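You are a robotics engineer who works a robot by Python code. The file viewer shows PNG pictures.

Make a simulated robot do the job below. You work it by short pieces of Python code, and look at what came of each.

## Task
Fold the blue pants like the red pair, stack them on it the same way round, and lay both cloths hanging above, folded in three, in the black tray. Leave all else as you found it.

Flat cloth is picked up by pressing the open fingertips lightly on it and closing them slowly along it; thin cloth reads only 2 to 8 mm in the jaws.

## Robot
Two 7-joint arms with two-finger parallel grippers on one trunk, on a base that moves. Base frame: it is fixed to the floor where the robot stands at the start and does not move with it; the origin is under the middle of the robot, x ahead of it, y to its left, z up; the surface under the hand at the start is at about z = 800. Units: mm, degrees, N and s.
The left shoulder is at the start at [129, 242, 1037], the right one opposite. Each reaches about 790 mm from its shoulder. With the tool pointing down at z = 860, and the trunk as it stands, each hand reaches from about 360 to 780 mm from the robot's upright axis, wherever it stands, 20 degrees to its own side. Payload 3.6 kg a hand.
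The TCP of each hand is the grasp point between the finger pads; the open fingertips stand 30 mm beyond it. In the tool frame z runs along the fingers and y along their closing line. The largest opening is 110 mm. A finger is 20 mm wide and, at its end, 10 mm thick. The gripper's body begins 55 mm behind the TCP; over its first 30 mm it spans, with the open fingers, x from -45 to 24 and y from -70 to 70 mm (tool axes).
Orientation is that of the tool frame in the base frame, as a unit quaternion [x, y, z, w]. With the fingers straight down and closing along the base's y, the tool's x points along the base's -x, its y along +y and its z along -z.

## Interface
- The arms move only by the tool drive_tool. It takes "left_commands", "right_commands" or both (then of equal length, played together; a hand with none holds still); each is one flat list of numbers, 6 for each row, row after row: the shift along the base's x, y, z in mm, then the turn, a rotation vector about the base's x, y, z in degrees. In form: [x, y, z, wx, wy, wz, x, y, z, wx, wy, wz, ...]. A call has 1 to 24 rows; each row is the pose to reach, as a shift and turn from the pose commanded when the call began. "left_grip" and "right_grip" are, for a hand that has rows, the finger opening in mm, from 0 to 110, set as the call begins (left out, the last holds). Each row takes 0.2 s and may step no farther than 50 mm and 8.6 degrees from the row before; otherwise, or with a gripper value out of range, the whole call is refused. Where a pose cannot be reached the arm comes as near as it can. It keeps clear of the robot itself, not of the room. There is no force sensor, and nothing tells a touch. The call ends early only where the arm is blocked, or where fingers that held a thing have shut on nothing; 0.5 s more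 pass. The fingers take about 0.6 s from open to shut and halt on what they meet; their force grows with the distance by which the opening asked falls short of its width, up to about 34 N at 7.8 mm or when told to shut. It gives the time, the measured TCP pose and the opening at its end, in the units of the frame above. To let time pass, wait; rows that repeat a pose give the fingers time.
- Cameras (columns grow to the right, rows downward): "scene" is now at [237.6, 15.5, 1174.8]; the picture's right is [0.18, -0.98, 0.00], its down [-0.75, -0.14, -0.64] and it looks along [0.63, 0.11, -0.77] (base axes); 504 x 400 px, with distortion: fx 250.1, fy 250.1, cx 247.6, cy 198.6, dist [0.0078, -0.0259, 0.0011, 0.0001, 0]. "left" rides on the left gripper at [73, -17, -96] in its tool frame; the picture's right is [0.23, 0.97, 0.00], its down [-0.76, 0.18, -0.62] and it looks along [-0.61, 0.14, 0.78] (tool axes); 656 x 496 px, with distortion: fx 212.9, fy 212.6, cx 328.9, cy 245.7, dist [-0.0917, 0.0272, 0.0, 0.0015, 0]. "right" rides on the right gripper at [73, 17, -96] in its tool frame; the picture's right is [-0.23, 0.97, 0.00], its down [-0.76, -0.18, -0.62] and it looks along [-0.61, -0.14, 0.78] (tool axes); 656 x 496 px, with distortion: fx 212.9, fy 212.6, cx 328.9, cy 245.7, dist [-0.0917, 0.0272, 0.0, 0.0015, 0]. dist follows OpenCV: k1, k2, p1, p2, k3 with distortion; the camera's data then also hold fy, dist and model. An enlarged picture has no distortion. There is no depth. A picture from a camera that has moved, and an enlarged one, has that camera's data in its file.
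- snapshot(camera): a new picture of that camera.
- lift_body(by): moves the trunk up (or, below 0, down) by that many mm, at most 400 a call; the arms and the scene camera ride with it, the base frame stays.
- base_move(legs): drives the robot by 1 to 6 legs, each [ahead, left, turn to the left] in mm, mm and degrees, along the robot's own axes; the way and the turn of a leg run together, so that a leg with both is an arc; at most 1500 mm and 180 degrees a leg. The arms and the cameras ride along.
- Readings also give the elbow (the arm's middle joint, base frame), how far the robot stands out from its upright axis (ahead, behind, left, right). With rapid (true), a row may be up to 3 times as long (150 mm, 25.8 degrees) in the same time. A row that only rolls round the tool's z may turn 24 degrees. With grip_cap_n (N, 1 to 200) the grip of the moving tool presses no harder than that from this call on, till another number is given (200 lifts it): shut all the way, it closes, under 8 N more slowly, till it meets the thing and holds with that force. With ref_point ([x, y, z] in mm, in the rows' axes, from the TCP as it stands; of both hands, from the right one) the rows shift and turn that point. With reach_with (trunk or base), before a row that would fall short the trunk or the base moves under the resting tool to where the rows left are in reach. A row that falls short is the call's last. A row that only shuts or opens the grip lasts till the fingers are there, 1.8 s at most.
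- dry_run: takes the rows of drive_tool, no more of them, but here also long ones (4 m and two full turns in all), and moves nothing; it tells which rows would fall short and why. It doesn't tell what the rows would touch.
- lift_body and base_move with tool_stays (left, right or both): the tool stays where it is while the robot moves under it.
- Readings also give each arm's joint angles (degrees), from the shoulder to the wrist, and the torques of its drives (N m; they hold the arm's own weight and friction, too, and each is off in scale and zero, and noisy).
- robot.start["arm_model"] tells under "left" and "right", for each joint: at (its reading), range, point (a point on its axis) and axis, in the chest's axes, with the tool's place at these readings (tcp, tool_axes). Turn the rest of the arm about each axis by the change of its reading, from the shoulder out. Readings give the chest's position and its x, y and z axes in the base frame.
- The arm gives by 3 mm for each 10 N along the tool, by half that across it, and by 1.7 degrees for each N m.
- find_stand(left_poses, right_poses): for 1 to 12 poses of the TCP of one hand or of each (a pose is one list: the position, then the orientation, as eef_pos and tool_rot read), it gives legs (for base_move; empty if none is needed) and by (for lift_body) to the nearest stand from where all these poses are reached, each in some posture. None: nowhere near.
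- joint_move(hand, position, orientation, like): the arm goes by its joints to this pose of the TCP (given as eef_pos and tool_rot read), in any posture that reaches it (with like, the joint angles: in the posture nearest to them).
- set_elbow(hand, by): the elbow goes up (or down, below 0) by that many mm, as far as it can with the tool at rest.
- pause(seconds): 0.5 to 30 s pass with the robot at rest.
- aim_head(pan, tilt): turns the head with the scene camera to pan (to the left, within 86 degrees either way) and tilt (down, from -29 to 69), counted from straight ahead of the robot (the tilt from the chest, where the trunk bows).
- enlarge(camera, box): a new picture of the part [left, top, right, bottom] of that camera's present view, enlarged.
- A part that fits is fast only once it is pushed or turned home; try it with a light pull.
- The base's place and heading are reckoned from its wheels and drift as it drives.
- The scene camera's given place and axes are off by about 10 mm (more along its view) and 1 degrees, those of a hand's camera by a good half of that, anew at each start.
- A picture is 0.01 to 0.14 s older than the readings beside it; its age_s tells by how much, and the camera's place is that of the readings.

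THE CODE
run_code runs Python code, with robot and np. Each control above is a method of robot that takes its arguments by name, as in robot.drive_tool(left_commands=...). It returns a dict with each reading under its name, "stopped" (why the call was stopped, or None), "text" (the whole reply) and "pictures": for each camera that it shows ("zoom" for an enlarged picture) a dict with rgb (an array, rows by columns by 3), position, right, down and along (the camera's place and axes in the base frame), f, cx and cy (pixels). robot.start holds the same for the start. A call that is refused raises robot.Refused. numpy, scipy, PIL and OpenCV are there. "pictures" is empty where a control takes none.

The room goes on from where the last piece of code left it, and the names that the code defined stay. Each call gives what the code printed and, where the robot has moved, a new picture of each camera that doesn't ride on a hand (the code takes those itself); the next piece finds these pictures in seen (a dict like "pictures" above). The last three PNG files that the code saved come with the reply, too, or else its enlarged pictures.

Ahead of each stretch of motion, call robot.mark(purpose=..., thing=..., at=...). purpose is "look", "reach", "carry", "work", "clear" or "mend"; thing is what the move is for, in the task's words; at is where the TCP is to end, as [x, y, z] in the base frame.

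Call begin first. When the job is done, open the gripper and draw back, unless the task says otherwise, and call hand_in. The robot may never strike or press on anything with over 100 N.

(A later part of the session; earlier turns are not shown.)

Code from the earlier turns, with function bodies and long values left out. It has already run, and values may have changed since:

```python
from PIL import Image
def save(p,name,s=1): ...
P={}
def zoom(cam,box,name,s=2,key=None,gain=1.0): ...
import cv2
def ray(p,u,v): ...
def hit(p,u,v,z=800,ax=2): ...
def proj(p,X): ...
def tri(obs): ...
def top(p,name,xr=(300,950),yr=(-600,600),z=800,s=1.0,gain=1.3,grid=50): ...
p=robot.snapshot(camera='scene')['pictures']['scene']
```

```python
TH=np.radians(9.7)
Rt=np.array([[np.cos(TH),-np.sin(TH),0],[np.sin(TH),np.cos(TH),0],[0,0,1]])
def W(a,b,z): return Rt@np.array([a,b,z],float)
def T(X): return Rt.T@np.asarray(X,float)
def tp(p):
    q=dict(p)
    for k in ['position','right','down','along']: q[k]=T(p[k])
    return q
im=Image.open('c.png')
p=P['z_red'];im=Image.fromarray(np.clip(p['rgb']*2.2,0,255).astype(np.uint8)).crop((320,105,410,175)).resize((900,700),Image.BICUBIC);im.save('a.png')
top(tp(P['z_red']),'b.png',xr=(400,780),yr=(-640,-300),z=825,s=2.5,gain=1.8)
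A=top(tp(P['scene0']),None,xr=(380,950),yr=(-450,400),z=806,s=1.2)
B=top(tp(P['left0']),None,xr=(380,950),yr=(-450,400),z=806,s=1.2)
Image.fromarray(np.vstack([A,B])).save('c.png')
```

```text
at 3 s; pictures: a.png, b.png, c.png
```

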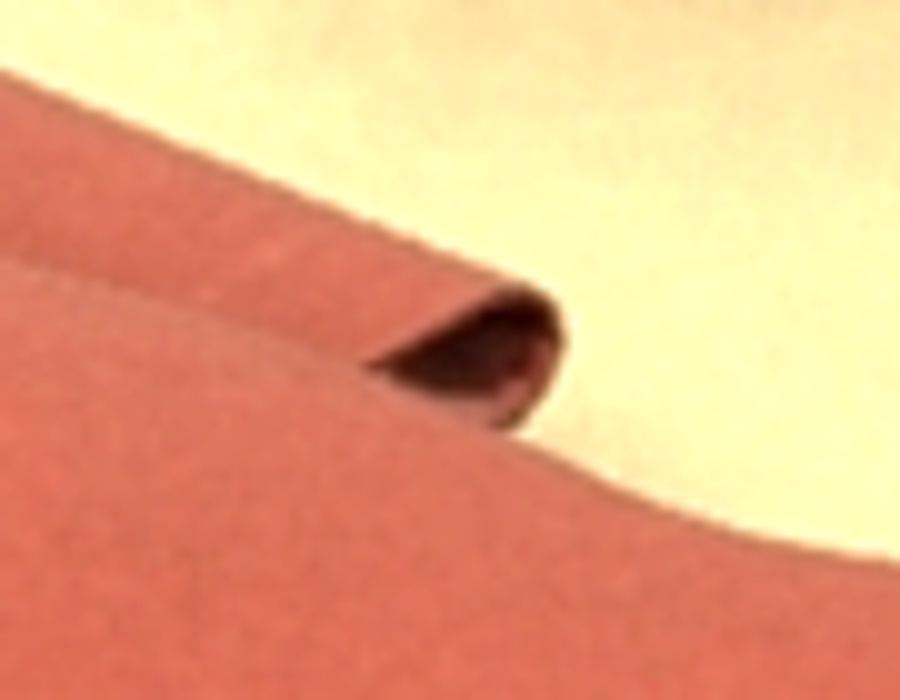

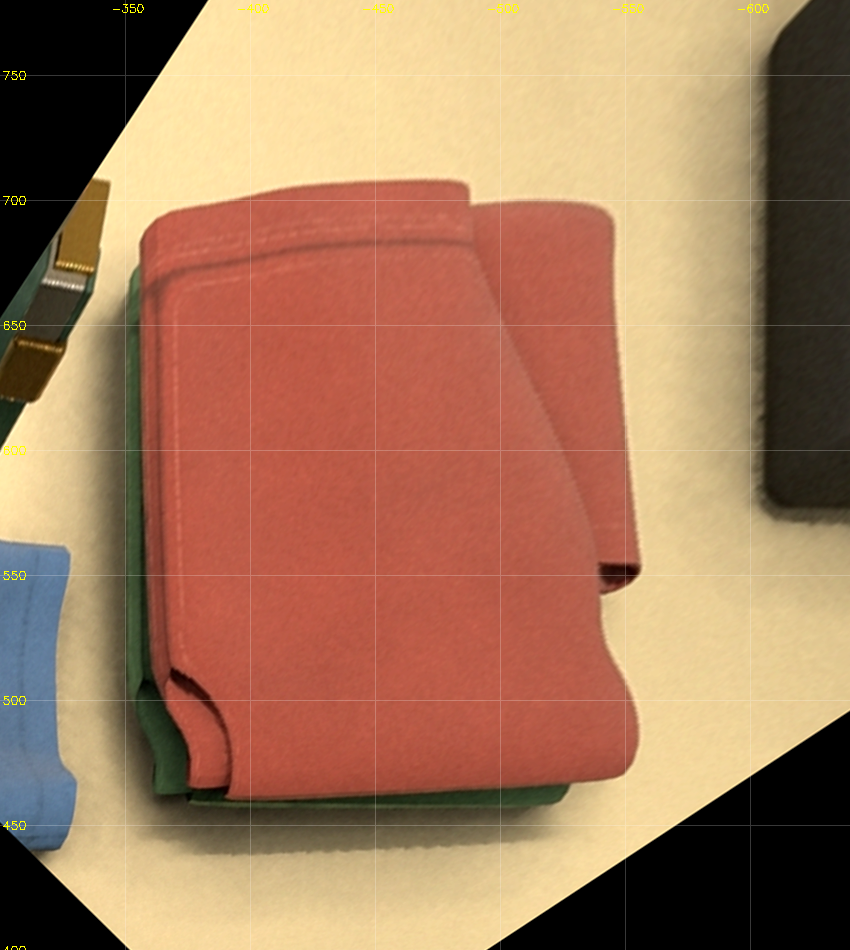

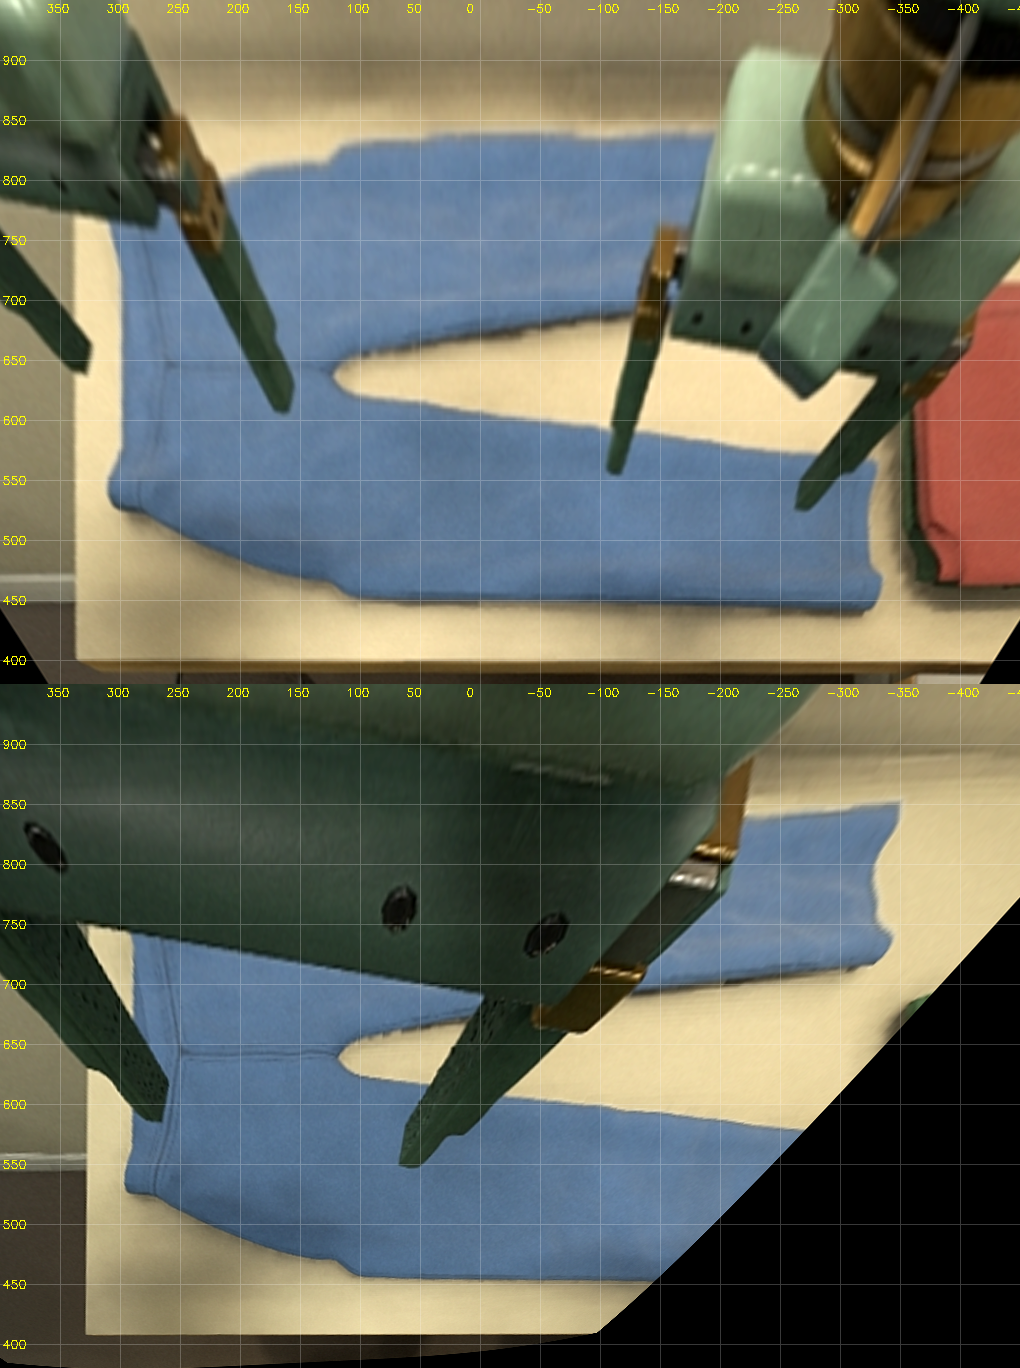

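```python
from scipy.spatial.transform import Rotation as Ro, Slerp
np.set_printoptions(precision=1,suppress=True,linewidth=150)
# stack
X,e=tri([(P['z_red'],228,280),(P['z_red_r'],388,196)]);print('red crotch',T(X),e)
X,e=tri([(P['z_red'],461,186),(P['z_red_r'],50,252)]);print('red near right',T(X),e)
X,e=tri([(P['z_red'],374,140),(P['z_red_r'],202,333)]);print('red hem',T(X),e)
X,e=tri([(P['z_red'],296,311),(P['z_red_r'],293,131)]);print('red 2nd corner',T(X),e)
p=zoom('left',[30,230,180,340],'b.png',s=1.6,gain=1.4)
for u,v in [(10,654),(400,662),(790,673)]: print('wall L',T(hit(p,u/1.6,v/1.6,800)))
for u,v in [(300,642),(450,643),(600,646)]: print('wall S',T(hit(P['s_up'],u/2,v/2,800)))
for u,v in [(5,163),(100,127),(195,91)]: print('wall S2',T(hit(P['z_tray'],u,v,800)))
for u,v in [(55,222),(247,311),(459,190)]: print('tray',T(hit(P['z_tray'],u,v,802)))
for u,v in [(55,183),(250,270),(466,155),(280,93)]: print('tray rim',T(hit(P['z_tray'],u,v,835)))
# gripper body
X,e=tri([(P['scene0'],635/2,208/2),(P['s_right'],136/2,337/2)]);print('body',X-np.array([496.3,-78,934.4]),e)
def ori(d,yv):
    z=np.array(d,float);z/=np.linalg.norm(z);y=np.array(yv,float);y-=z*(y@z);y/=np.linalg.norm(y)
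    return Ro.from_matrix(Rt@np.stack([np.cross(y,z),y,z],1))
def pose(a,b,z,R): return list(W(a,b,z))+list(R.as_quat())
for nm,RL,RR in [('B',ori([.4,0,-1],[0,1,0]),ori([.4,0,-1],[0,1,0])),('A',ori([0,-.3,-1],[1,0,0]),ori([0,.4,-1],[-1,0,0]))]:
    r=robot.find_stand(left_poses=[pose(755,260,830,RL),pose(530,260,840,RL)],right_poses=[pose(830,-300,830,RR),pose(450,-300,840,RR)])
    print(nm,r['text'])
```

```text
red crotch [ 495.1 -352.8  848.1] [2.0440875121726956, 2.0440875121727067]
red near right [ 460.4 -528.3  844.7] [4.219414915015958, 4.21941491501588]
red hem [ 533.3 -528.7  844.4] [2.968630421912163, 2.968630421912527]
red 2nd corner [ 456.4 -368.3  840.7] [2.661546542397021, 2.6615465423969833]
wall L [ 906.7 -524.   800. ]
wall L [ 904.4 -391.8  800. ]
wall L [ 904.1 -259.2  800. ]
wall S [922.1 261.  800. ]
wall S [921.7  44.3 800. ]
wall S [ 916.1 -170.   800. ]
wall S2 [ 913.3 -690.6  800. ]
wall S2 [ 912.  -810.8  800. ]
wall S2 [ 910.5 -948.   800. ]
tray [ 795.  -639.2  802. ]
tray [ 598.9 -640.2  802. ]
tray [ 597.2 -926.2  802. ]
tray rim [ 794.4 -639.1  835. ]
tray rim [ 599.  -637.8  835. ]
tray rim [ 595.6 -918.9  835. ]
tray rim [ 789.4 -922.9  835. ]
body [45.7 59.1 81. ] [4.6977978492601595, 4.697797849260021]
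B legs: [[225.0, 150.0, 0.0], [0.0, 0.0, 30.0]]
by: 100.0
A legs: [[300.0, 75.0, 0.0], [0.0, 0.0, 15.0]]
by: 200.0
at 3 s; pictures: scene, b.png
```

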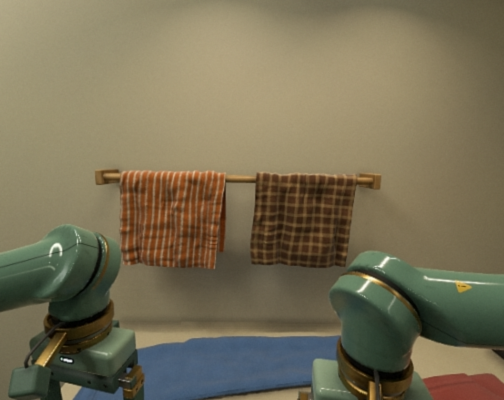

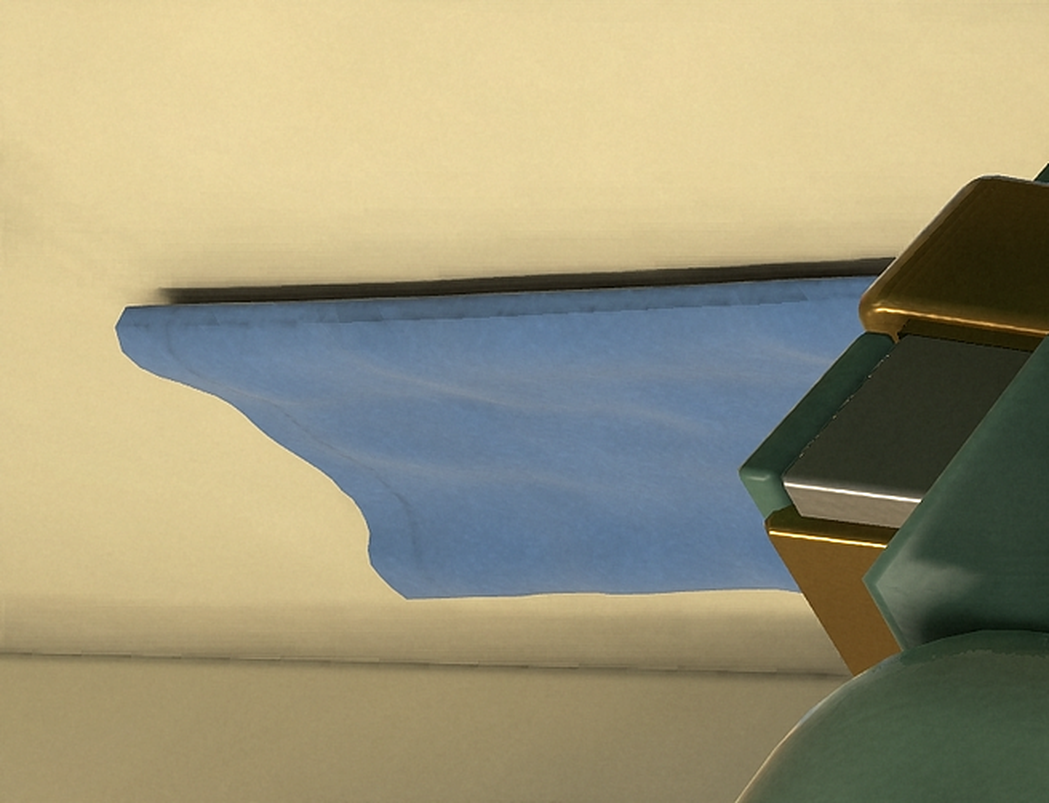

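```python
from scipy.optimize import least_squares
AM=robot.start['arm_model']
def fk(h,q,full=False):
    m=AM[h];R=np.eye(3);t=np.zeros(3);pts=[]
    for i in range(7):
        p=np.array(m['point'][i]);ax=np.array(m['axis'][i]);ax=ax/np.linalg.norm(ax)
        pts.append(R@p+t)
        Ri=Ro.from_rotvec(ax*np.radians(q[i]-m['at'][i])).as_matrix()
        t=t+R@(p-Ri@p);R=R@Ri
    X=R@np.array(m['tcp'])+t;Rm=R@np.array(m['tool_axes']).T
    return (X,Rm,pts) if full else (X,Rm)
def chest_at(a0,b0,hd=0,cx=112,cz=1042.5,pitch=17.8):
    Rz=Ro.from_euler('z',hd,degrees=True).as_matrix()
    return np.array([a0,b0,0])+Rz@np.array([cx,0,cz]), Rz@Ro.from_euler('y',pitch,degrees=True).as_matrix()
def ik(h,ch,Xt,Rtool,q0,w=0.02):
    c,Rc=ch;Xl=Rc.T@(np.array(Xt,float)-c);Rl=Rc.T@Rt.T@Rtool.as_matrix()
    rg=np.array(AM[h]['range']);q0=np.clip(q0,rg[:,0]+3.1,rg[:,1]-3.1)
    def f(q):
        X,Rm=fk(h,q);return np.r_[X-Xl,np.degrees(Ro.from_matrix(Rm@Rl.T).as_rotvec())*3,w*(q-q0)]
    s=least_squares(f,q0,bounds=(rg[:,0]+3,rg[:,1]-3),max_nfev=60)
    pts=fk(h,s.x,True)[2]
    return s.x,np.linalg.norm(s.fun[:6]),Rc@pts[3]+c
def chain(h,ch,poses,q0,n=3,pr=True):
    q=np.array(q0,float);prev=None;worst=0
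    for X,R in poses:
        if prev is None: q,e,el=ik(h,ch,X,R,q)
        else:
            sl=Slerp([0,1],Ro.concatenate([prev[1],R]))
            for s in np.linspace(0,1,n+1)[1:]:
                q,e,el=ik(h,ch,np.array(prev[0])*(1-s)+np.array(X)*s,sl(s),q)
        prev=(X,R);worst=max(worst,e)
        if pr: print('  ',h,X,'err %.0f'%e,q.round(0),'elbow',el.round(0))
    return q,worst
# gripper housing from the left camera
p=P['left0'];Rl=Ro.from_quat(robot.start['left_tool_rot']).as_matrix();o=np.array(robot.start['left_eef_pos'])
q=dict(p);q['position']=Rl.T@(p['position']-o)
for k in ['right','down','along']:q[k]=Rl.T@p[k]
for u,v in [(97,690),(850,695),(237,487),(757,532),(285,398),(713,455)]: print(hit(q,u/1.5,v/1.5,24,0))
for u,v in [(381,283),(362,282),(612,333),(628,336),(325,309),(660,375)]: print('finger',hit(q,u/1.5,v/1.5,10,0))
R0=ori([0,0,-1],[0,1,0])
for a0 in [130,170]:
  ch=chest_at(a0,-15);print('a0',a0)
  for sg in [1,-1]:
    chain('left',ch,[([520+a0-40,230,950],R0),([760,250,830],ori([0,-.35,-1],[sg,0,0])),([640,250,940],ori([0.2,-.35,-1],[sg,0,0])),([515,250,835],ori([.5,-.35,-1],[sg,0,0]))],AM['left']['at'])
    chain('right',ch,[([500+a0,-90,935],R0),([812,-285,830],ori([0,.4,-1],[sg,0,0])),([640,-285,960],ori([0.2,.4,-1],[sg,0,0])),([460,-285,835],ori([.5,.4,-1],[sg,0,0]))],AM['right']['at'])
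```

```text
[ 24.  -44.5 -92.7]
[ 24.   46.6 -91.6]
[ 24.  -45.2 -72.1]
[ 24.   49.7 -69.5]
[ 24.  -47.1 -53. ]
[ 24.   50.7 -50.3]
finger [ 10.  -51.3  31. ]
finger [ 10.  -58.6  28.6]
finger [10.  54.9 29.4]
finger [10.  63.5 30. ]
finger [ 10.  -63.3   2.8]
finger [10.  68.1  2.2]
a0 130
   left [610, 230, 950] err 0 [ 120.   56.  -85.  117.  147. -125.  107.] elbow [ 455.  468. 1082.]
   left [760, 250, 830] err 0 [  84.   42.  -54.   76.  124. -116.  -22.] elbow [495. 416. 952.]
   left [640, 250, 940] err 0 [  88.   64.  -50.  117.  132. -112.   -0.] elbow [ 414.  497. 1002.]
   left [515, 250, 835] err 42 [ 86.  91. -78. 141. 102. -63. -22.] elbow [ 282.  539. 1034.]
   right [630, -90, 935] err 0 [ 131.   25. -102.  104. -101.  100. -135.] elbow [ 533. -362. 1149.]
   right [812, -285, 830] err 0 [ 109.   36. -100.   54.  -90.   92. -103.] elbow [ 531. -415. 1037.]
   right [640, -285, 960] err 0 [125.  70. -92. 115. -99.  92. -69.] elbow [ 390. -539. 1076.]
   right [460, -285, 835] err 67 [ 161.  118. -144.  141. -113.   90.  -85.] elbow [ 200. -540.  917.]
   left [610, 230, 950] err 0 [ 120.   56.  -85.  117.  147. -125.  107.] elbow [ 455.  468. 1082.]
   left [760, 250, 830] err 0 [106.  46. -92.  76. 134. -92. 145.] elbow [ 497.  432. 1027.]
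   left [640, 250, 940] err 0 [119.  69. -88. 117. 131. -93. 168.] elbow [ 397.  507. 1066.]
   left [515, 250, 835] err 42 [ 147.   92. -139.  141.  103.  -66.  158.] elbow [ 280.  539. 1025.]
   right [630, -90, 935] err 0 [ 131.   25. -102.  104. -101.  100. -135.] elbow [ 533. -362. 1149.]
   right [812, -285, 830] err 124 [ 132.   43. -144.  100. -132.   16. -169.] elbow [ 488. -458. 1113.]
   right [640, -285, 960] err 115 [ 164.   54. -144.  139. -128.   53. -169.] elbow [ 387. -500. 1187.]
   right [460, -285, 835] err 140 [ 141.   48. -144.  141. -129.   59. -169.] elbow [ 460. -476. 1139.]
a0 170
   left [650, 230, 950] err 0 [ 120.   56.  -85.  117.  147. -125.  107.] elbow [ 495.  468. 1082.]
   left [760, 250, 830] err 0 [  81.   49.  -55.   89.  125. -113.  -18.] elbow [509. 445. 952.]
   left [640, 250, 940] err 0 [  87.   70.  -50.  126.  134. -108.    1.] elbow [ 425.  513. 1010.]
   left [515, 250, 835] err 65 [102.  98. -96. 141. 112. -62. -35.] elbow [ 285.  540. 1035.]
   right [670, -90, 935] err 0 [ 131.   25. -102.  104. -101.  100. -135.] elbow [ 573. -362. 1149.]
   right [812, -285, 830] err 0 [ 110.   45. -100.   71.  -91.   88.  -94.] elbow [ 543. -455. 1041.]
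   right [640, -285, 960] err 0 [127.  75. -91. 124. -99.  93. -66.] elbow [ 402. -551. 1071.]
   right [460, -285, 835] err 86 [ 167.  141. -138.  141. -125.  119. -109.] elbow [ 201. -468.  827.]
   left [650, 230, 950] err 0 [ 120.   56.  -85.  117.  147. -125.  107.] elbow [ 495.  468. 1082.]
   left [760, 250, 830] err 0 [106.  53. -92.  89. 131. -90. 150.] elbow [ 511.  459. 1029.]
   left [640, 250, 940] err 0 [ 134.   74. -103.  126.  132.  -88.  169.] elbow [ 405.  519. 1081.]
   left [515, 250, 835] err 65 [ 148.  102. -138.  141.  113.  -74.  149.] elbow [278. 536. 989.]
   right [670, -90, 935] err 0 [ 131.   25. -102.  104. -101.  100. -135.] elbow [ 573. -362. 1149.]
   right [812, -285, 830] err 119 [ 134.   47. -144.  108. -134.   21. -169.] elbow [ 513. -473. 1115.]
   right [640, -285, 960] err 115 [ 167.   51. -144.  141. -121.   55. -169.] elbow [ 427. -490. 1204.]
   right [460, -285, 835] err 165 [ 141.   40. -144.  141. -120.   60. -169.] elbow [ 522. -444. 1155.]
at 3 s; pictures: none, as the robot has not moved
```

```python
S={}
def upd(r,pr=True):
    S.update({k:v for k,v in r.items() if k not in('pictures',)})
    if pr:
        x,y,h=S['robot x, y, heading']
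        print('t',S['time'],'stopped:',r.get('stopped'),'base',T([x,y,0])[:2],round(h-9.7,1),'chest',T(S['chest position']),'pitch %.1f'%np.degrees(np.arcsin(-S['chest axes'][0][2])))
        for h in['left','right']:
            R=Rt.T@Ro.from_quat(S[h+'_tool_rot']).as_matrix()
            print(' ',h,T(S[h+'_eef_pos']),'z',np.round(R[:,2],2).tolist(),'y',np.round(R[:,1],2).tolist(),'grip',S[h+'_grip_width'],'q',np.round(S[h+'_joint angles']).tolist(),'el',T(S[h+'_elbow']).round(0))
    return r
def snap(c,key=None,name=None,s=1.5,gain=1.0):
    p=robot.snapshot(camera=c)['pictures'][c]
    if key:P[key]=p
    if name:
        q=dict(p);q['rgb']=np.clip(p['rgb']*gain,0,255);save(q,name,s)
    return p
robot.mark(purpose='reach',thing='blue pants',at=list(W(620,-175,934)))
r=upd(robot.base_move(legs=[[127,-4,9.4]]));print(r['text'][:300])
snap('scene','s_up2','a.png',2)
zoom('scene',[90,150,504,330],'b.png',key='z_rail2')
robot.aim_head(pan=0,tilt=45)
snap('scene','s1','c.png',2);snap('left','l1');snap('right','r1');
```

```text
t 5.8 stopped: None base [125.3 -12.9] -0.2 chest [ 236.1  -15.5 1042.4] pitch 17.8
  left [609.4 223.3 952.5] z [-0.0, -0.0, -1.0] y [0.02, 1.0, -0.0] grip 110.0 q [120.0, 55.0, -85.0, 116.0, 147.0, -125.0, 106.0] el [ 457.  463. 1084.]
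  right [621.5 -96.6 934.4] z [-0.0, 0.01, -1.0] y [0.0, 1.0, 0.01] grip 110.0 q [131.0, 26.0, -102.0, 105.0, -100.0, 100.0, -135.0] el [ 524. -368. 1149.]
time: 5.8
left_eef_pos: [563.1, 322.8, 952.5]
left_tool_rot: [-0.077, 0.997, -0.001, 0.0]
left_grip_width: 110.0
left_joint angles: [120.3, 54.8, -84.8, 116.0, 147.4, -125.1, 106.3]
left_joint torques: [11.16, -2.03, 6.26, -1.85, 0.05, -0.02, 0.02]
left_elbow: [372.2, 533.0, 1084.1]
right_eef_pos: [
at 7 s; pictures: scene, a.png, b.png, c.png
```

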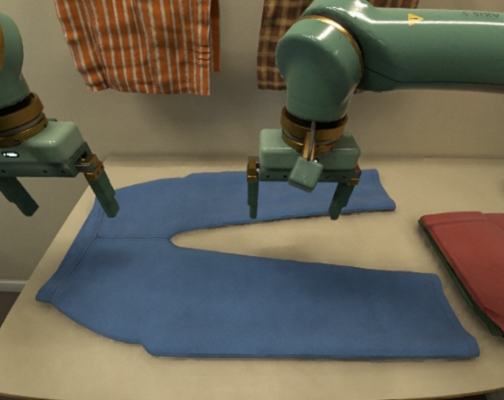

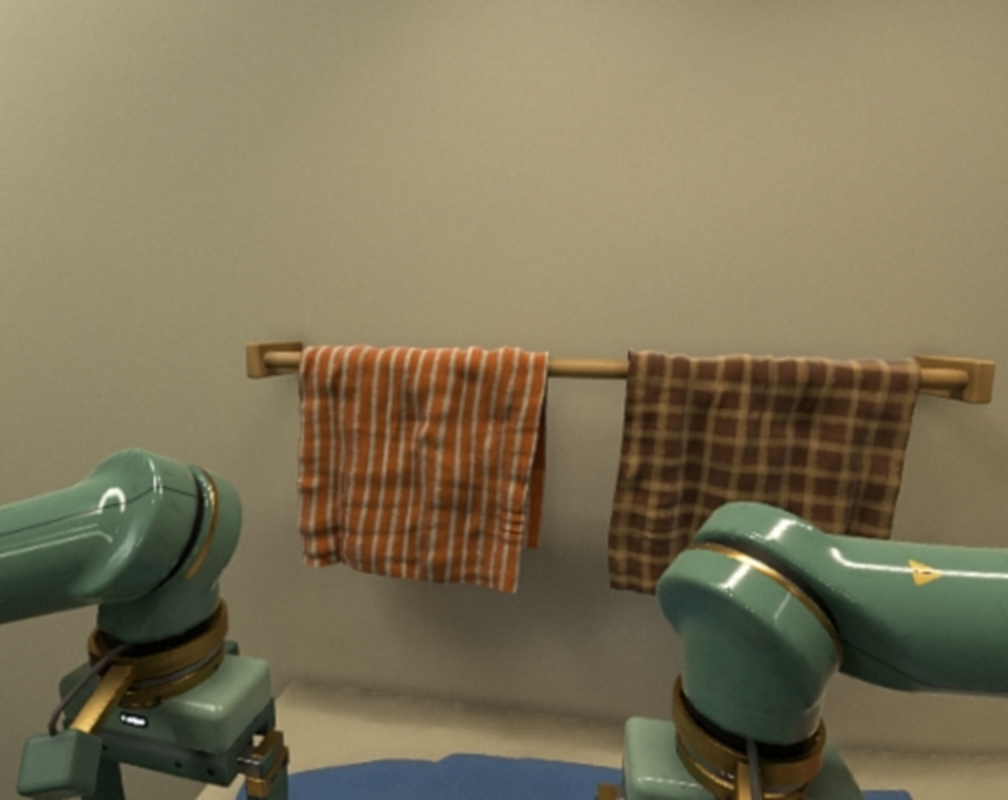

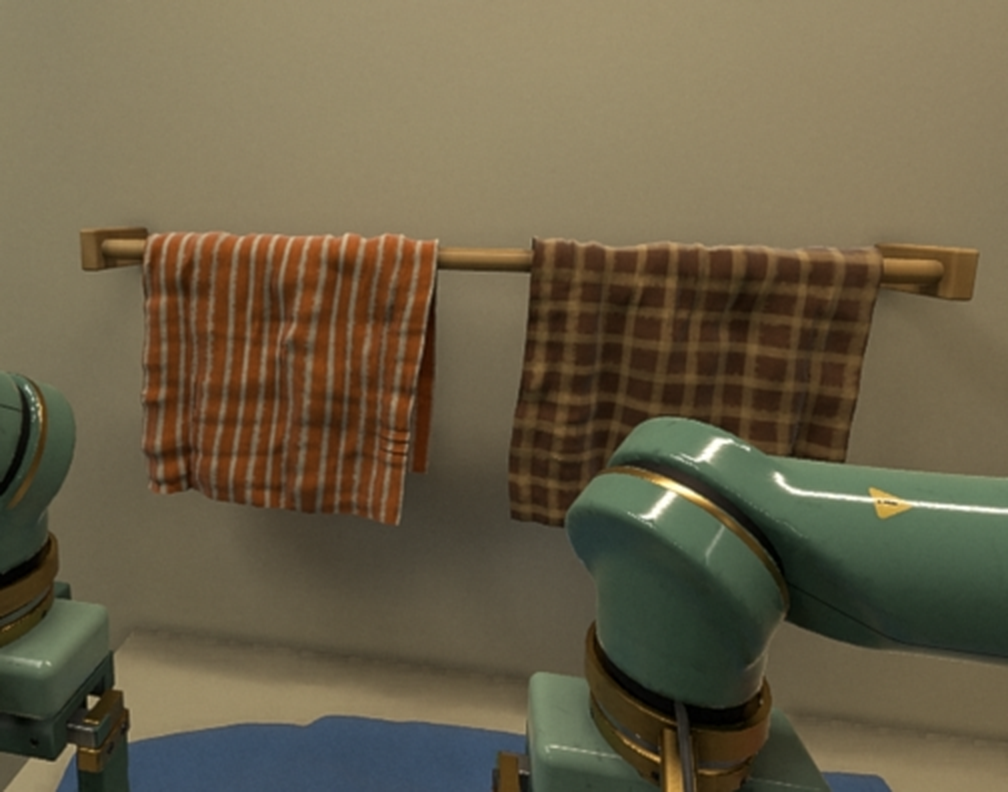

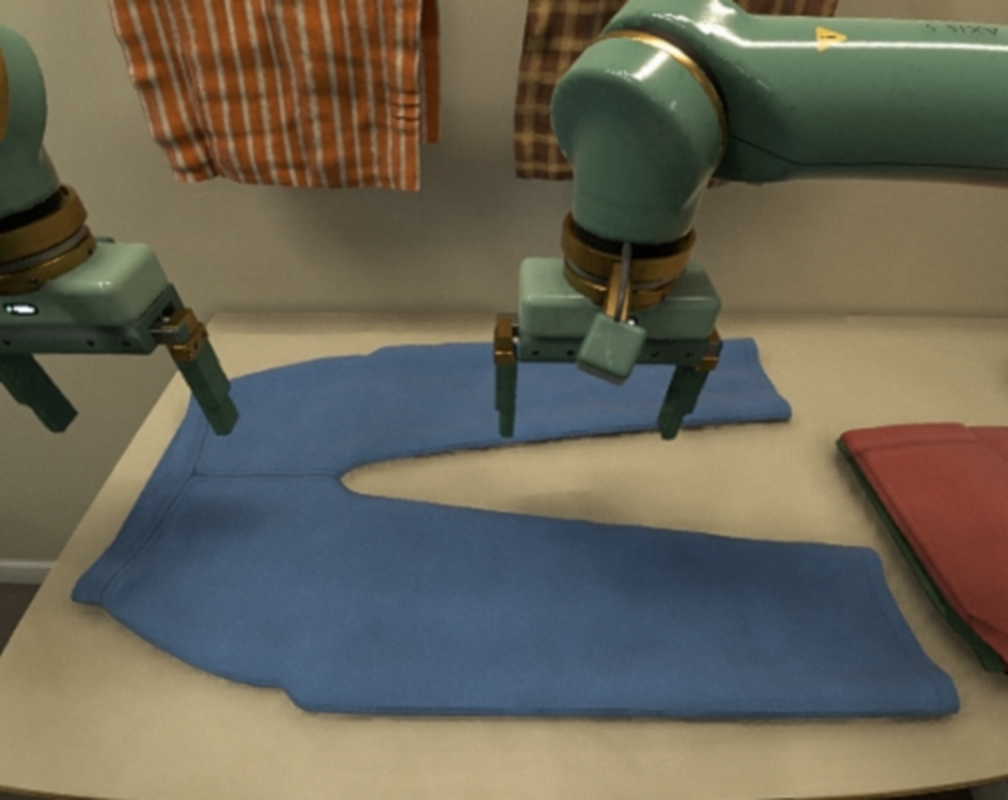

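```python
def tt(n,obs):
    X,e=tri(obs);print(n,T(X),np.round(e,1));return T(X)
tt('post L front top',[(P['z_or'],51/2,66/2),(P['z_rail2'],80/2,230/2)])
tt('post R front top',[(P['z_br'],935/2,94/2),(P['z_rail2'],980/2,251/2)])
tt('post R back top',[(P['z_br'],790/2,88/2),(P['z_rail2'],877/2,245/2)])
tt('or BR',[(P['scene0'],429/2,75/2),(P['z_or'],838/2,717/2),(P['z_rail2'],399/2,524/2),(P['s1'],419/2,190/2)])
tt('or BL',[(P['scene0'],217/2,67/2),(P['z_or'],232/2,684/2),(P['z_rail2'],150/2,491/2),(P['s1'],175/2,180/2)])
tt('or back BR',[(P['scene0'],447/2,32/2),(P['z_or'],902/2,606/2),(P['z_rail2'],427/2,472/2),(P['s1'],440/2,142/2)])
tt('br BL',[(P['scene0'],514/2,64/2),(P['z_br'],80/2,687/2),(P['z_rail2'],511/2,518/2),(P['s1'],516/2,177/2)])
tt('table corner',[(P['z_rail2'],130/2,633/2),(P['s1'],212/2,314/2)])
for n,u,v in [('R tipL',507,436),('R tipR',668,439)]:
    print(n,T(hit(P['s1'],u/2,v/2,904.4)))
for n,u,v in [('L tipL',60,432),('L tipR',224,435)]:
    print(n,T(hit(P['s1'],u/2,v/2,922.5)))
A=top(tp(P['s1']),None,xr=(380,950),yr=(-450,400),z=808,s=1.2)
B=top(tp(P['l1']),None,xr=(380,950),yr=(-450,400),z=808,s=1.2)
Image.fromarray(np.vstack([A,B])).save('c.png')
save(P['l1'],'a.png',1.5);save(P['r1'],'b.png',1.5)
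```

```text
post L front top [ 836.7  331.1 1234.4] [0.9 0.9]
post R front top [ 845.5 -333.4 1223.9] [1.4 1.4]
post R back top [ 914.8 -312.4 1223.6] [1.1 1.1]
or BR [859.7  58.2 982.5] [4.5 5.4 3.7 3.9]
or BL [862.8 292.9 992.5] [5.6 6.4 3.  2.4]
or back BR [ 903.5   38.3 1011.7] [3.4 4.4 3.4 3.5]
br BL [871.5 -36.2 990.1] [3.6 5.6 3.1 4.5]
table corner [945.6 377.4 772.6] [3.7 3.7]
R tipL [608.3 -26.6 904.4]
R tipR [ 604.7 -143.4  904.4]
L tipL [598.7 284.5 922.5]
L tipR [595.2 167.7 922.5]
at 7 s; pictures: c.png, a.png, b.png
```

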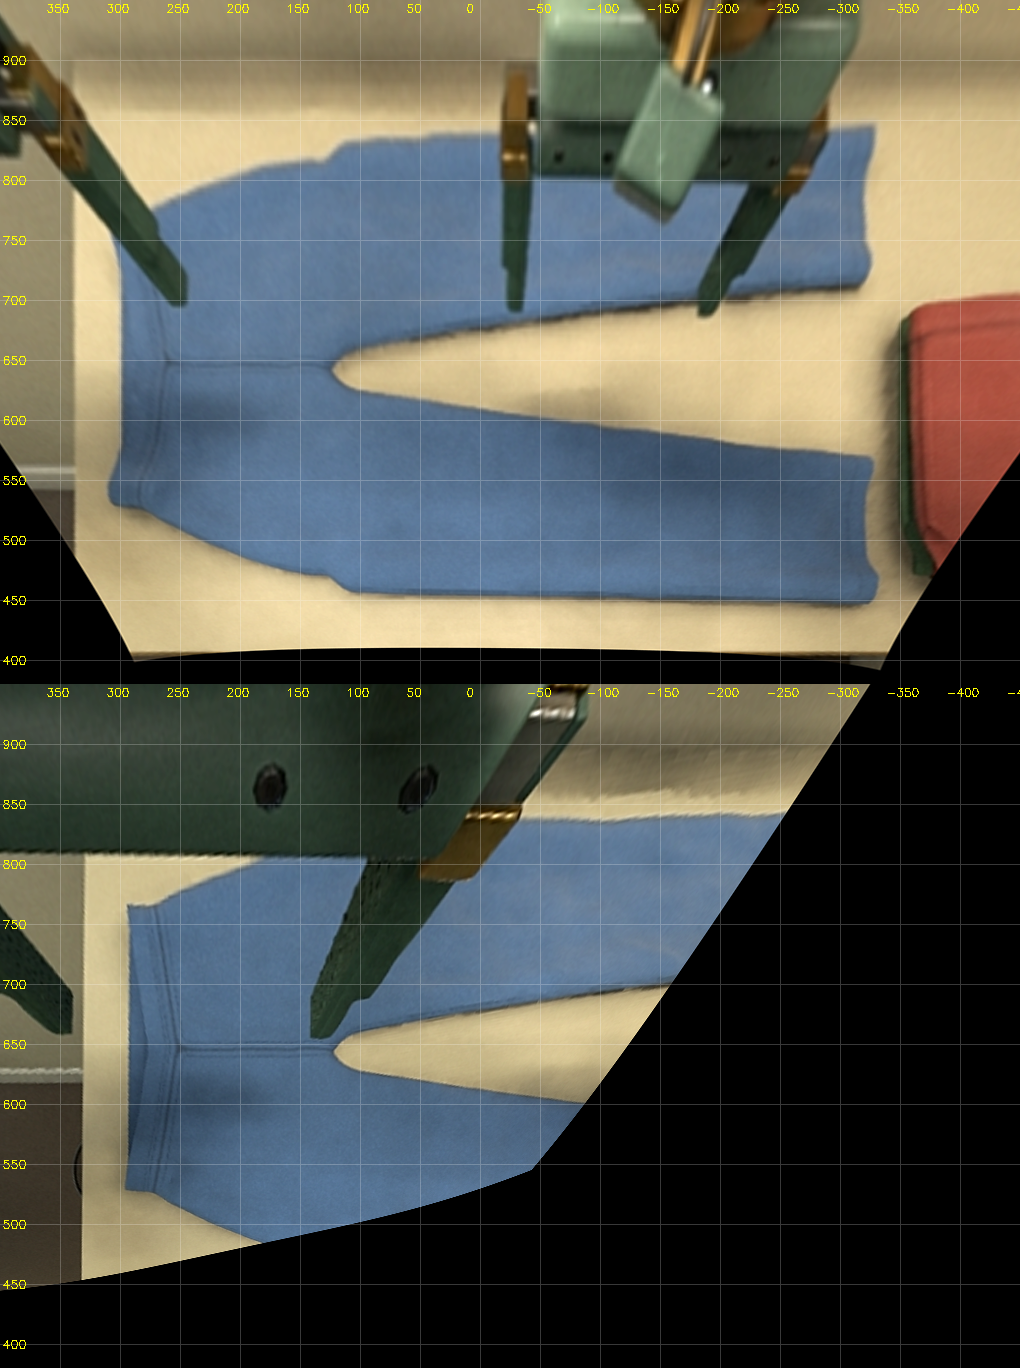

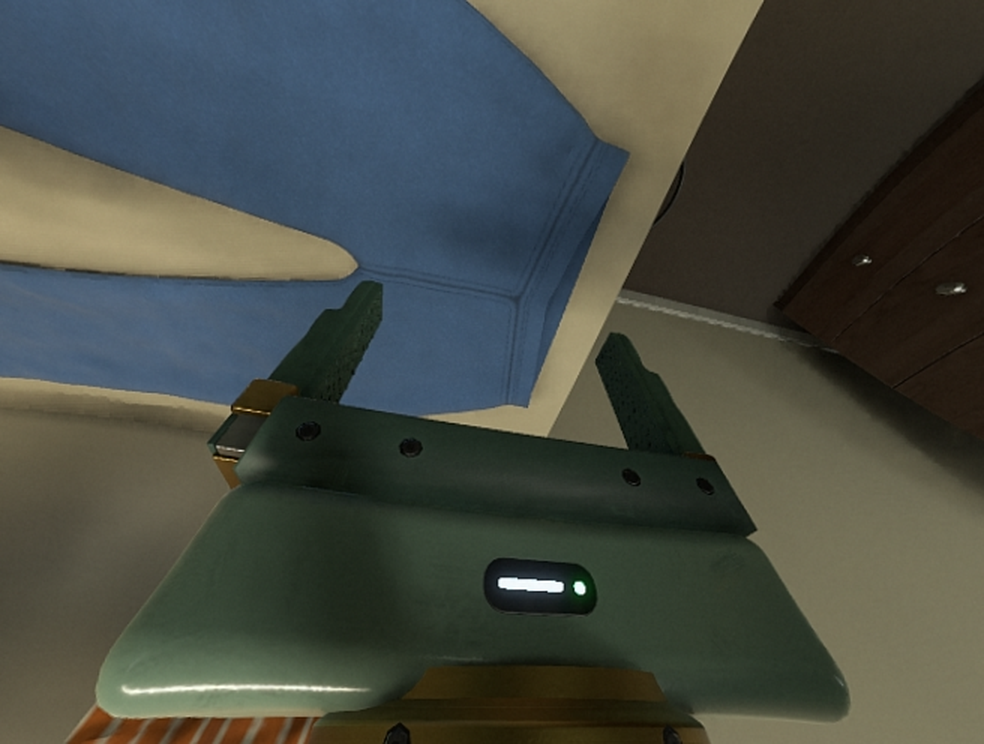

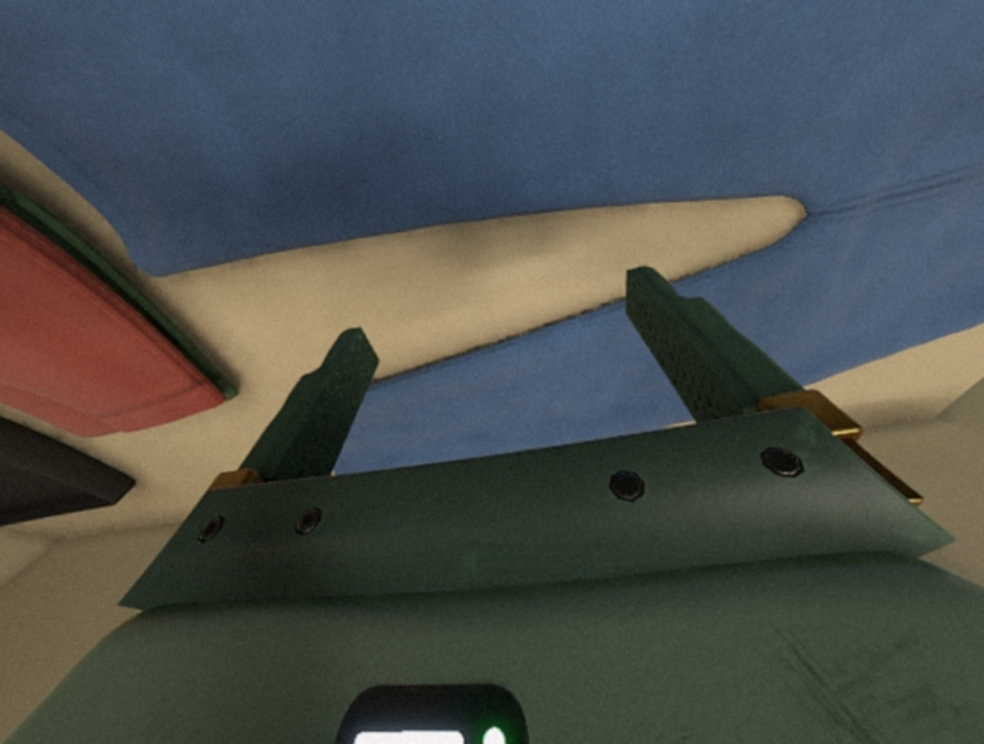

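```python
from scipy.interpolate import PchipInterpolator
CMD={}
def sync(hs=('left','right')):
    for h in hs: CMD[h]=(T(S[h+'_eef_pos']),Ro.from_quat(S[h+'_tool_rot']))
sync()
def dense(h,wps,N=400):
    pts=[CMD[h]]+[(np.array(x,float),R) for x,R in wps]
    return pts
def plan(paths,step=38,ang=7.5,n=None,ease=True):
    # paths: {hand:[(xyz table frame,R),...]}; waypoints of both hands are passed together when their counts agree
    pts={h:dense(h,w) for h,w in paths.items()}
    seg={h:np.array([max(np.linalg.norm(p[i+1][0]-p[i][0])/step,np.degrees((p[i+1][1]*p[i][1].inv()).magnitude())/ang,1e-3) for i in range(len(p)-1)]) for h,p in pts.items()}
    if len({len(s) for s in seg.values()})==1:
        m=np.max(np.array(list(seg.values())),0);seg={h:m for h in seg}
    tot=max(s.sum() for s in seg.values())
    N=n or int(np.ceil(tot+(1 if ease and tot>2 else 0)))
    while True:
        u=np.arange(1,N+1)/N
        if ease and N>=4:
            v=np.ones(N);v[0]=v[-1]=.5;u=np.cumsum(v)/v.sum()
        out={};ok=True
        for h,p in pts.items():
            t=np.r_[0,np.cumsum(seg[h])]/seg[h].sum();t[-1]=1
            f=PchipInterpolator(t,np.array([x for x,_ in p]));sl=Slerp(t,Ro.concatenate([R for _,R in p]))
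            uu=np.clip(u,0,1);X=f(uu);Rr=sl(uu);out[h]=[(X[i],Rr[i]) for i in range(N)]
            pp=[p[0]]+out[h]
            for i in range(N):
                if np.linalg.norm(pp[i+1][0]-pp[i][0])>49 or np.degrees((pp[i+1][1]*pp[i][1].inv()).magnitude())>8.5: ok=False
        if ok: return out
        N+=1
def rows(h,poses):
    X0,R0=CMD[h];o=[]
    for X,R in poses: o+=list(Rt@(X-X0))+list(np.degrees((R*R0.inv()).as_rotvec()))
    return [float(v) for v in o]
def dry(paths,**k):
    pl=plan(paths,**k);N=len(next(iter(pl.values())))
    idx=np.unique(np.linspace(0,N-1,min(N,24)).round().astype(int))
    r=robot.dry_run(**{h+'_commands':rows(h,[p[i] for i in idx]) for h,p in pl.items()});print(N,'rows:',r['text'])
def go(paths,grip=None,pr=True,hold=0,extra={},**k):
    pl=plan(paths,**k)
    for h in pl: pl[h]+= [pl[h][-1]]*hold
    N=len(next(iter(pl.values())));nc=int(np.ceil(N/24));per=int(np.ceil(N/nc))
    for i in range(0,N,per):
        kw={h+'_commands':rows(h,p[i:i+per]) for h,p in pl.items()}
        if grip and i==0: kw.update({h+'_grip':g for h,g in grip.items()})
        r=robot.drive_tool(**kw,**extra)
        upd(r,pr and (i+per>=N or bool(r['stopped'])))
        if r['stopped']:
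            print('STOP',r['text'][:500]);sync(pl.keys());return r
        for h,p in pl.items(): CMD[h]=p[i:i+per][-1]
    return r
RL1=ori([0,-.12,-1],[1,0,0]);RR1=ori([0.05,.38,-1],[1,0,0])
pa={'left':[([745,262,880],RL1)],'right':[([740,-250,925],ori([0,.3,-1],[1,.4,0])),([808,-298,878],RR1)]}
dry(pa)
robot.mark(purpose='reach',thing='far leg of the blue pants',at=list(W(815,-288,832)))
go(pa,grip={'left':48,'right':48})
snap('left','l2','a.png');snap('right','r2','b.png');snap('scene','s2');
print(S['left_joint torques'],S['right_joint torques'])
```

```text
14 rows: every row is in reach
t 11.3 stopped: None base [125.3 -12.9] -0.2 chest [ 235.9  -15.2 1043.3] pitch 17.8
  left [744.6 261.8 881.1] z [-0.0, -0.12, -0.99] y [1.0, -0.0, -0.0] grip 48.2 q [90.0, 41.0, -55.0, 82.0, 129.0, -136.0, -4.0] el [502. 412. 978.]
  right [ 807.9 -297.9  878.5] z [0.05, 0.36, -0.93] y [1.0, -0.02, 0.04] grip 48.2 q [114.0, 37.0, -99.0, 56.0, -92.0, 95.0, -102.0] el [ 515. -426. 1062.]
[15.39, 1.22, 5.98, 1.14, 0.11, 0.03, 0.01] [18.24, -1.16, 6.78, -0.87, 0.28, -0.08, -0.04]
at 11 s; pictures: scene, a.png, b.png
```

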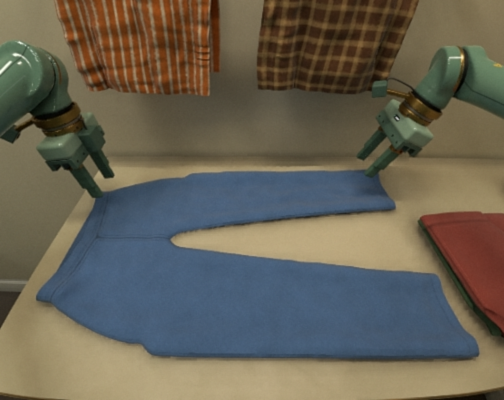

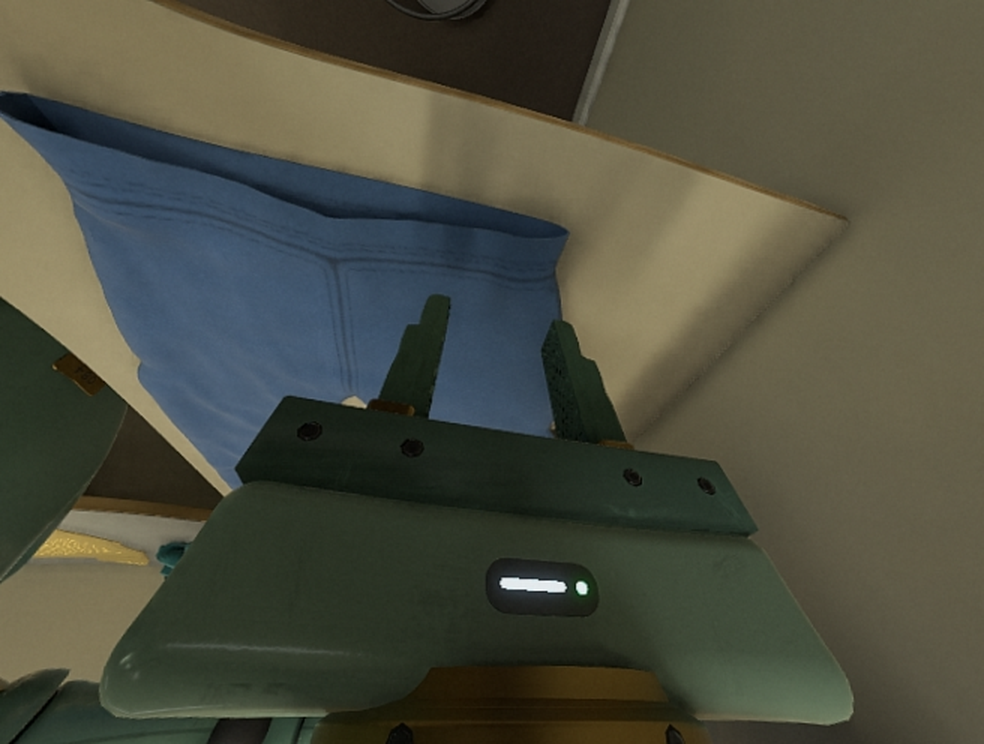

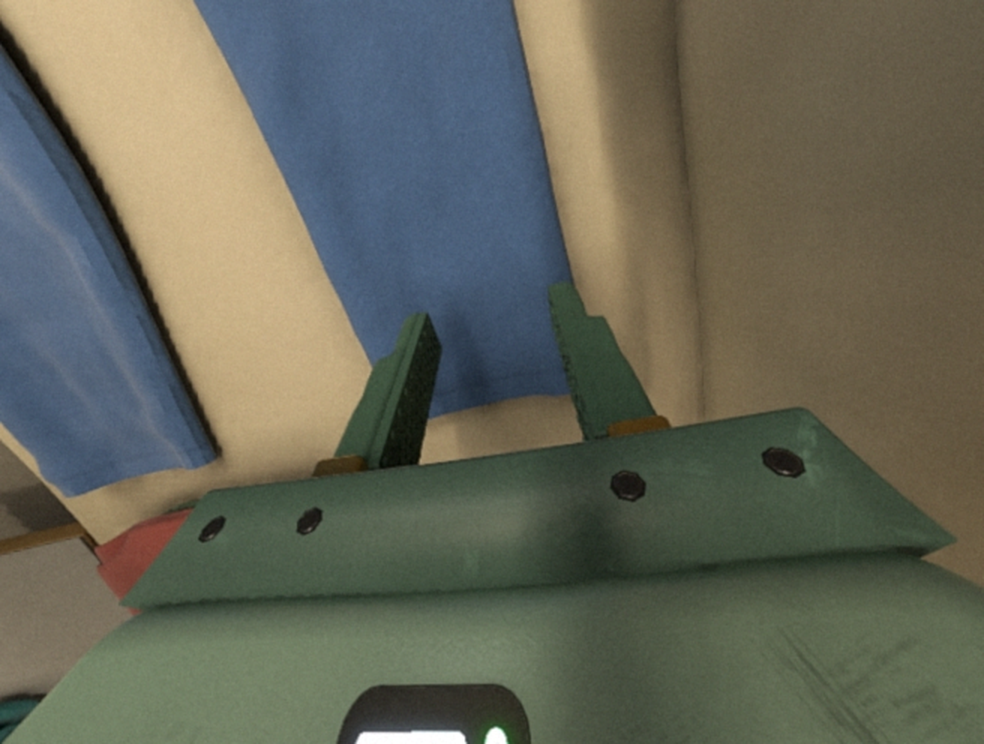

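```python
tt('far left table corner',[(P['l2'],848/1.5,221/1.5),(P['s2'],106,157)])
tt('waist far corner',[(P['l2'],569/1.5,233/1.5),(P['l1'],528/1.5,407/1.5)])
tt('waist centre',[(P['l2'],333/1.5,262/1.5),(P['l1'],516/1.5,299/1.5),(P['left0'],581/1.5,381/1.5)])
# table left edge seen from two hand poses -> height
for z in [790,795,800,805,810]:
    print(z,[T(hit(P['l2'],u/1.5,v/1.5,z))[1].round(1) for u,v in [(400,76),(600,137),(840,219)]],[T(hit(P['l1'],u/1.5,v/1.5,z))[1].round(1) for u,v in [(762,0),(622,286),(549,435)]],[T(hit(P['left0'],u/1.5,v/1.5,z))[1].round(1) for u,v in [(794,84),(692,300)]])
A=top(tp(P['l2']),None,xr=(680,920),yr=(150,350),z=806,s=2.5,grid=20)
B=top(tp(P['r2']),None,xr=(680,920),yr=(-380,-180),z=806,s=2.5,grid=20)
Image.fromarray(np.hstack([A,B])).save('c.png')
top(tp(P['s2']),'a.png',xr=(380,950),yr=(-450,400),z=808,s=1.2);
```

```text
far left table corner [890.8 334.2 816.7] [2.8 2.8]
waist far corner [770.6 293.8 807.4] [4. 4.]
waist centre [648.9 250.  805.3] [6.  1.7 4.4]
790 [np.float64(333.0), np.float64(331.8), np.float64(331.2)] [np.float64(341.2), np.float64(341.2), np.float64(341.6)] [np.float64(340.9), np.float64(340.1)]
795 [np.float64(333.4), np.float64(332.2), np.float64(331.6)] [np.float64(338.7), np.float64(338.6), np.float64(339.0)] [np.float64(337.3), np.float64(336.5)]
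800 [np.float64(333.8), np.float64(332.6), np.float64(332.0)] [np.float64(336.1), np.float64(336.0), np.float64(336.5)] [np.float64(333.7), np.float64(332.9)]
805 [np.float64(334.1), np.float64(333.0), np.float64(332.4)] [np.float64(333.5), np.float64(333.5), np.float64(333.9)] [np.float64(330.1), np.float64(329.3)]
810 [np.float64(334.5), np.float64(333.3), np.float64(332.9)] [np.float64(330.9), np.float64(330.9), np.float64(331.3)] [np.float64(326.5), np.float64(325.7)]
at 11 s; pictures: c.png, a.png
```

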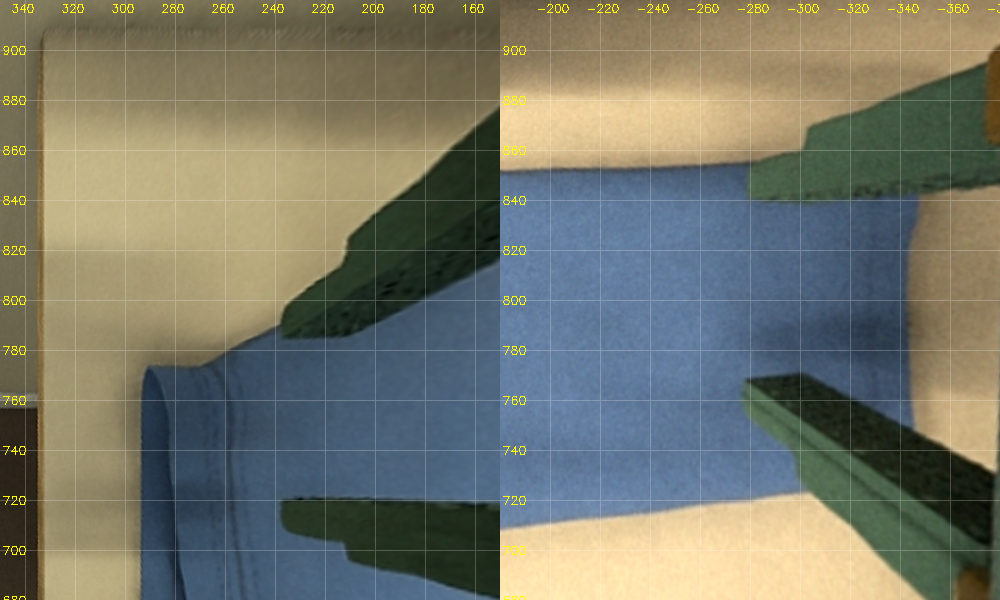

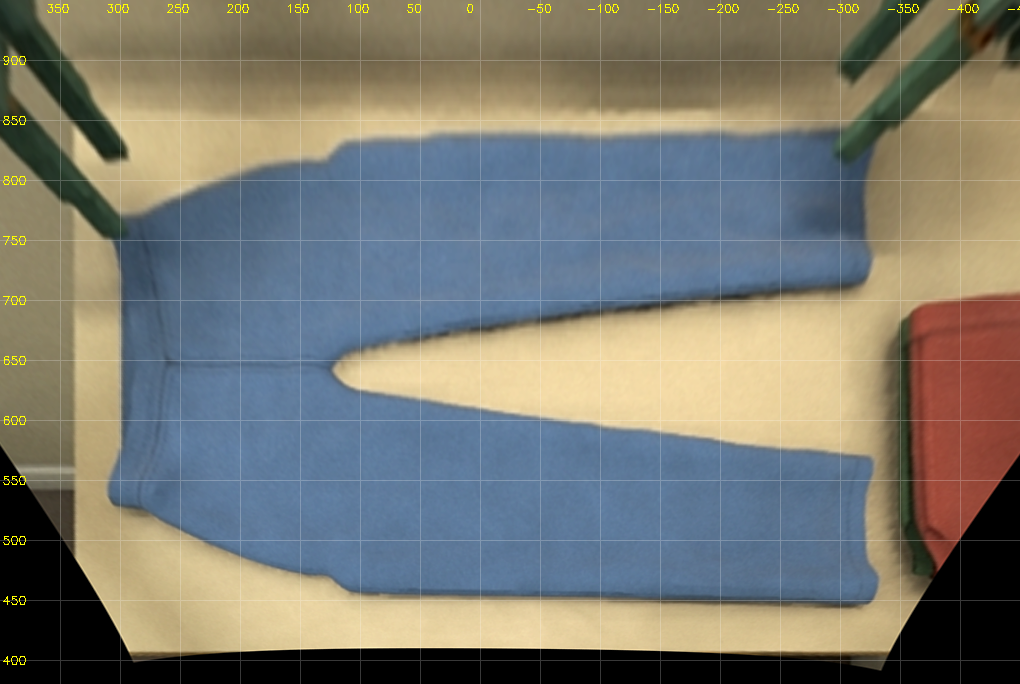

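```python
def crop(p,box,s,gain=1.6,tick=10):
    im=Image.fromarray(np.clip(p['rgb']*gain,0,255).astype(np.uint8)).crop(box);im=np.array(im.resize((im.width*s,im.height*s),Image.BICUBIC))
    for u in range(int(np.ceil(box[0]/tick)*tick),box[2],tick):
        c=int((u-box[0]+.5)*s);cv2.line(im,(c,0),(c,6),(255,255,0),1)
        if u%(2*tick)==0: cv2.putText(im,str(u),(c-12,18),0,.38,(255,255,0),1)
    for v in range(int(np.ceil(box[1]/tick)*tick),box[3],tick):
        c=int((v-box[1]+.5)*s);cv2.line(im,(0,c),(6,c),(255,255,0),1)
        if v%(2*tick)==0: cv2.putText(im,str(v),(8,c+4),0,.38,(255,255,0),1)
    return im
bx=(200,170,450,260)
Image.fromarray(np.vstack([crop(P[k],bx,4) for k in ['l1','l2']])).save('a.png')
Image.fromarray(np.vstack([crop(P[k],bx,4) for k in ['r1','r2']])).save('b.png')
```

```text
at 11 s; pictures: a.png, b.png
```

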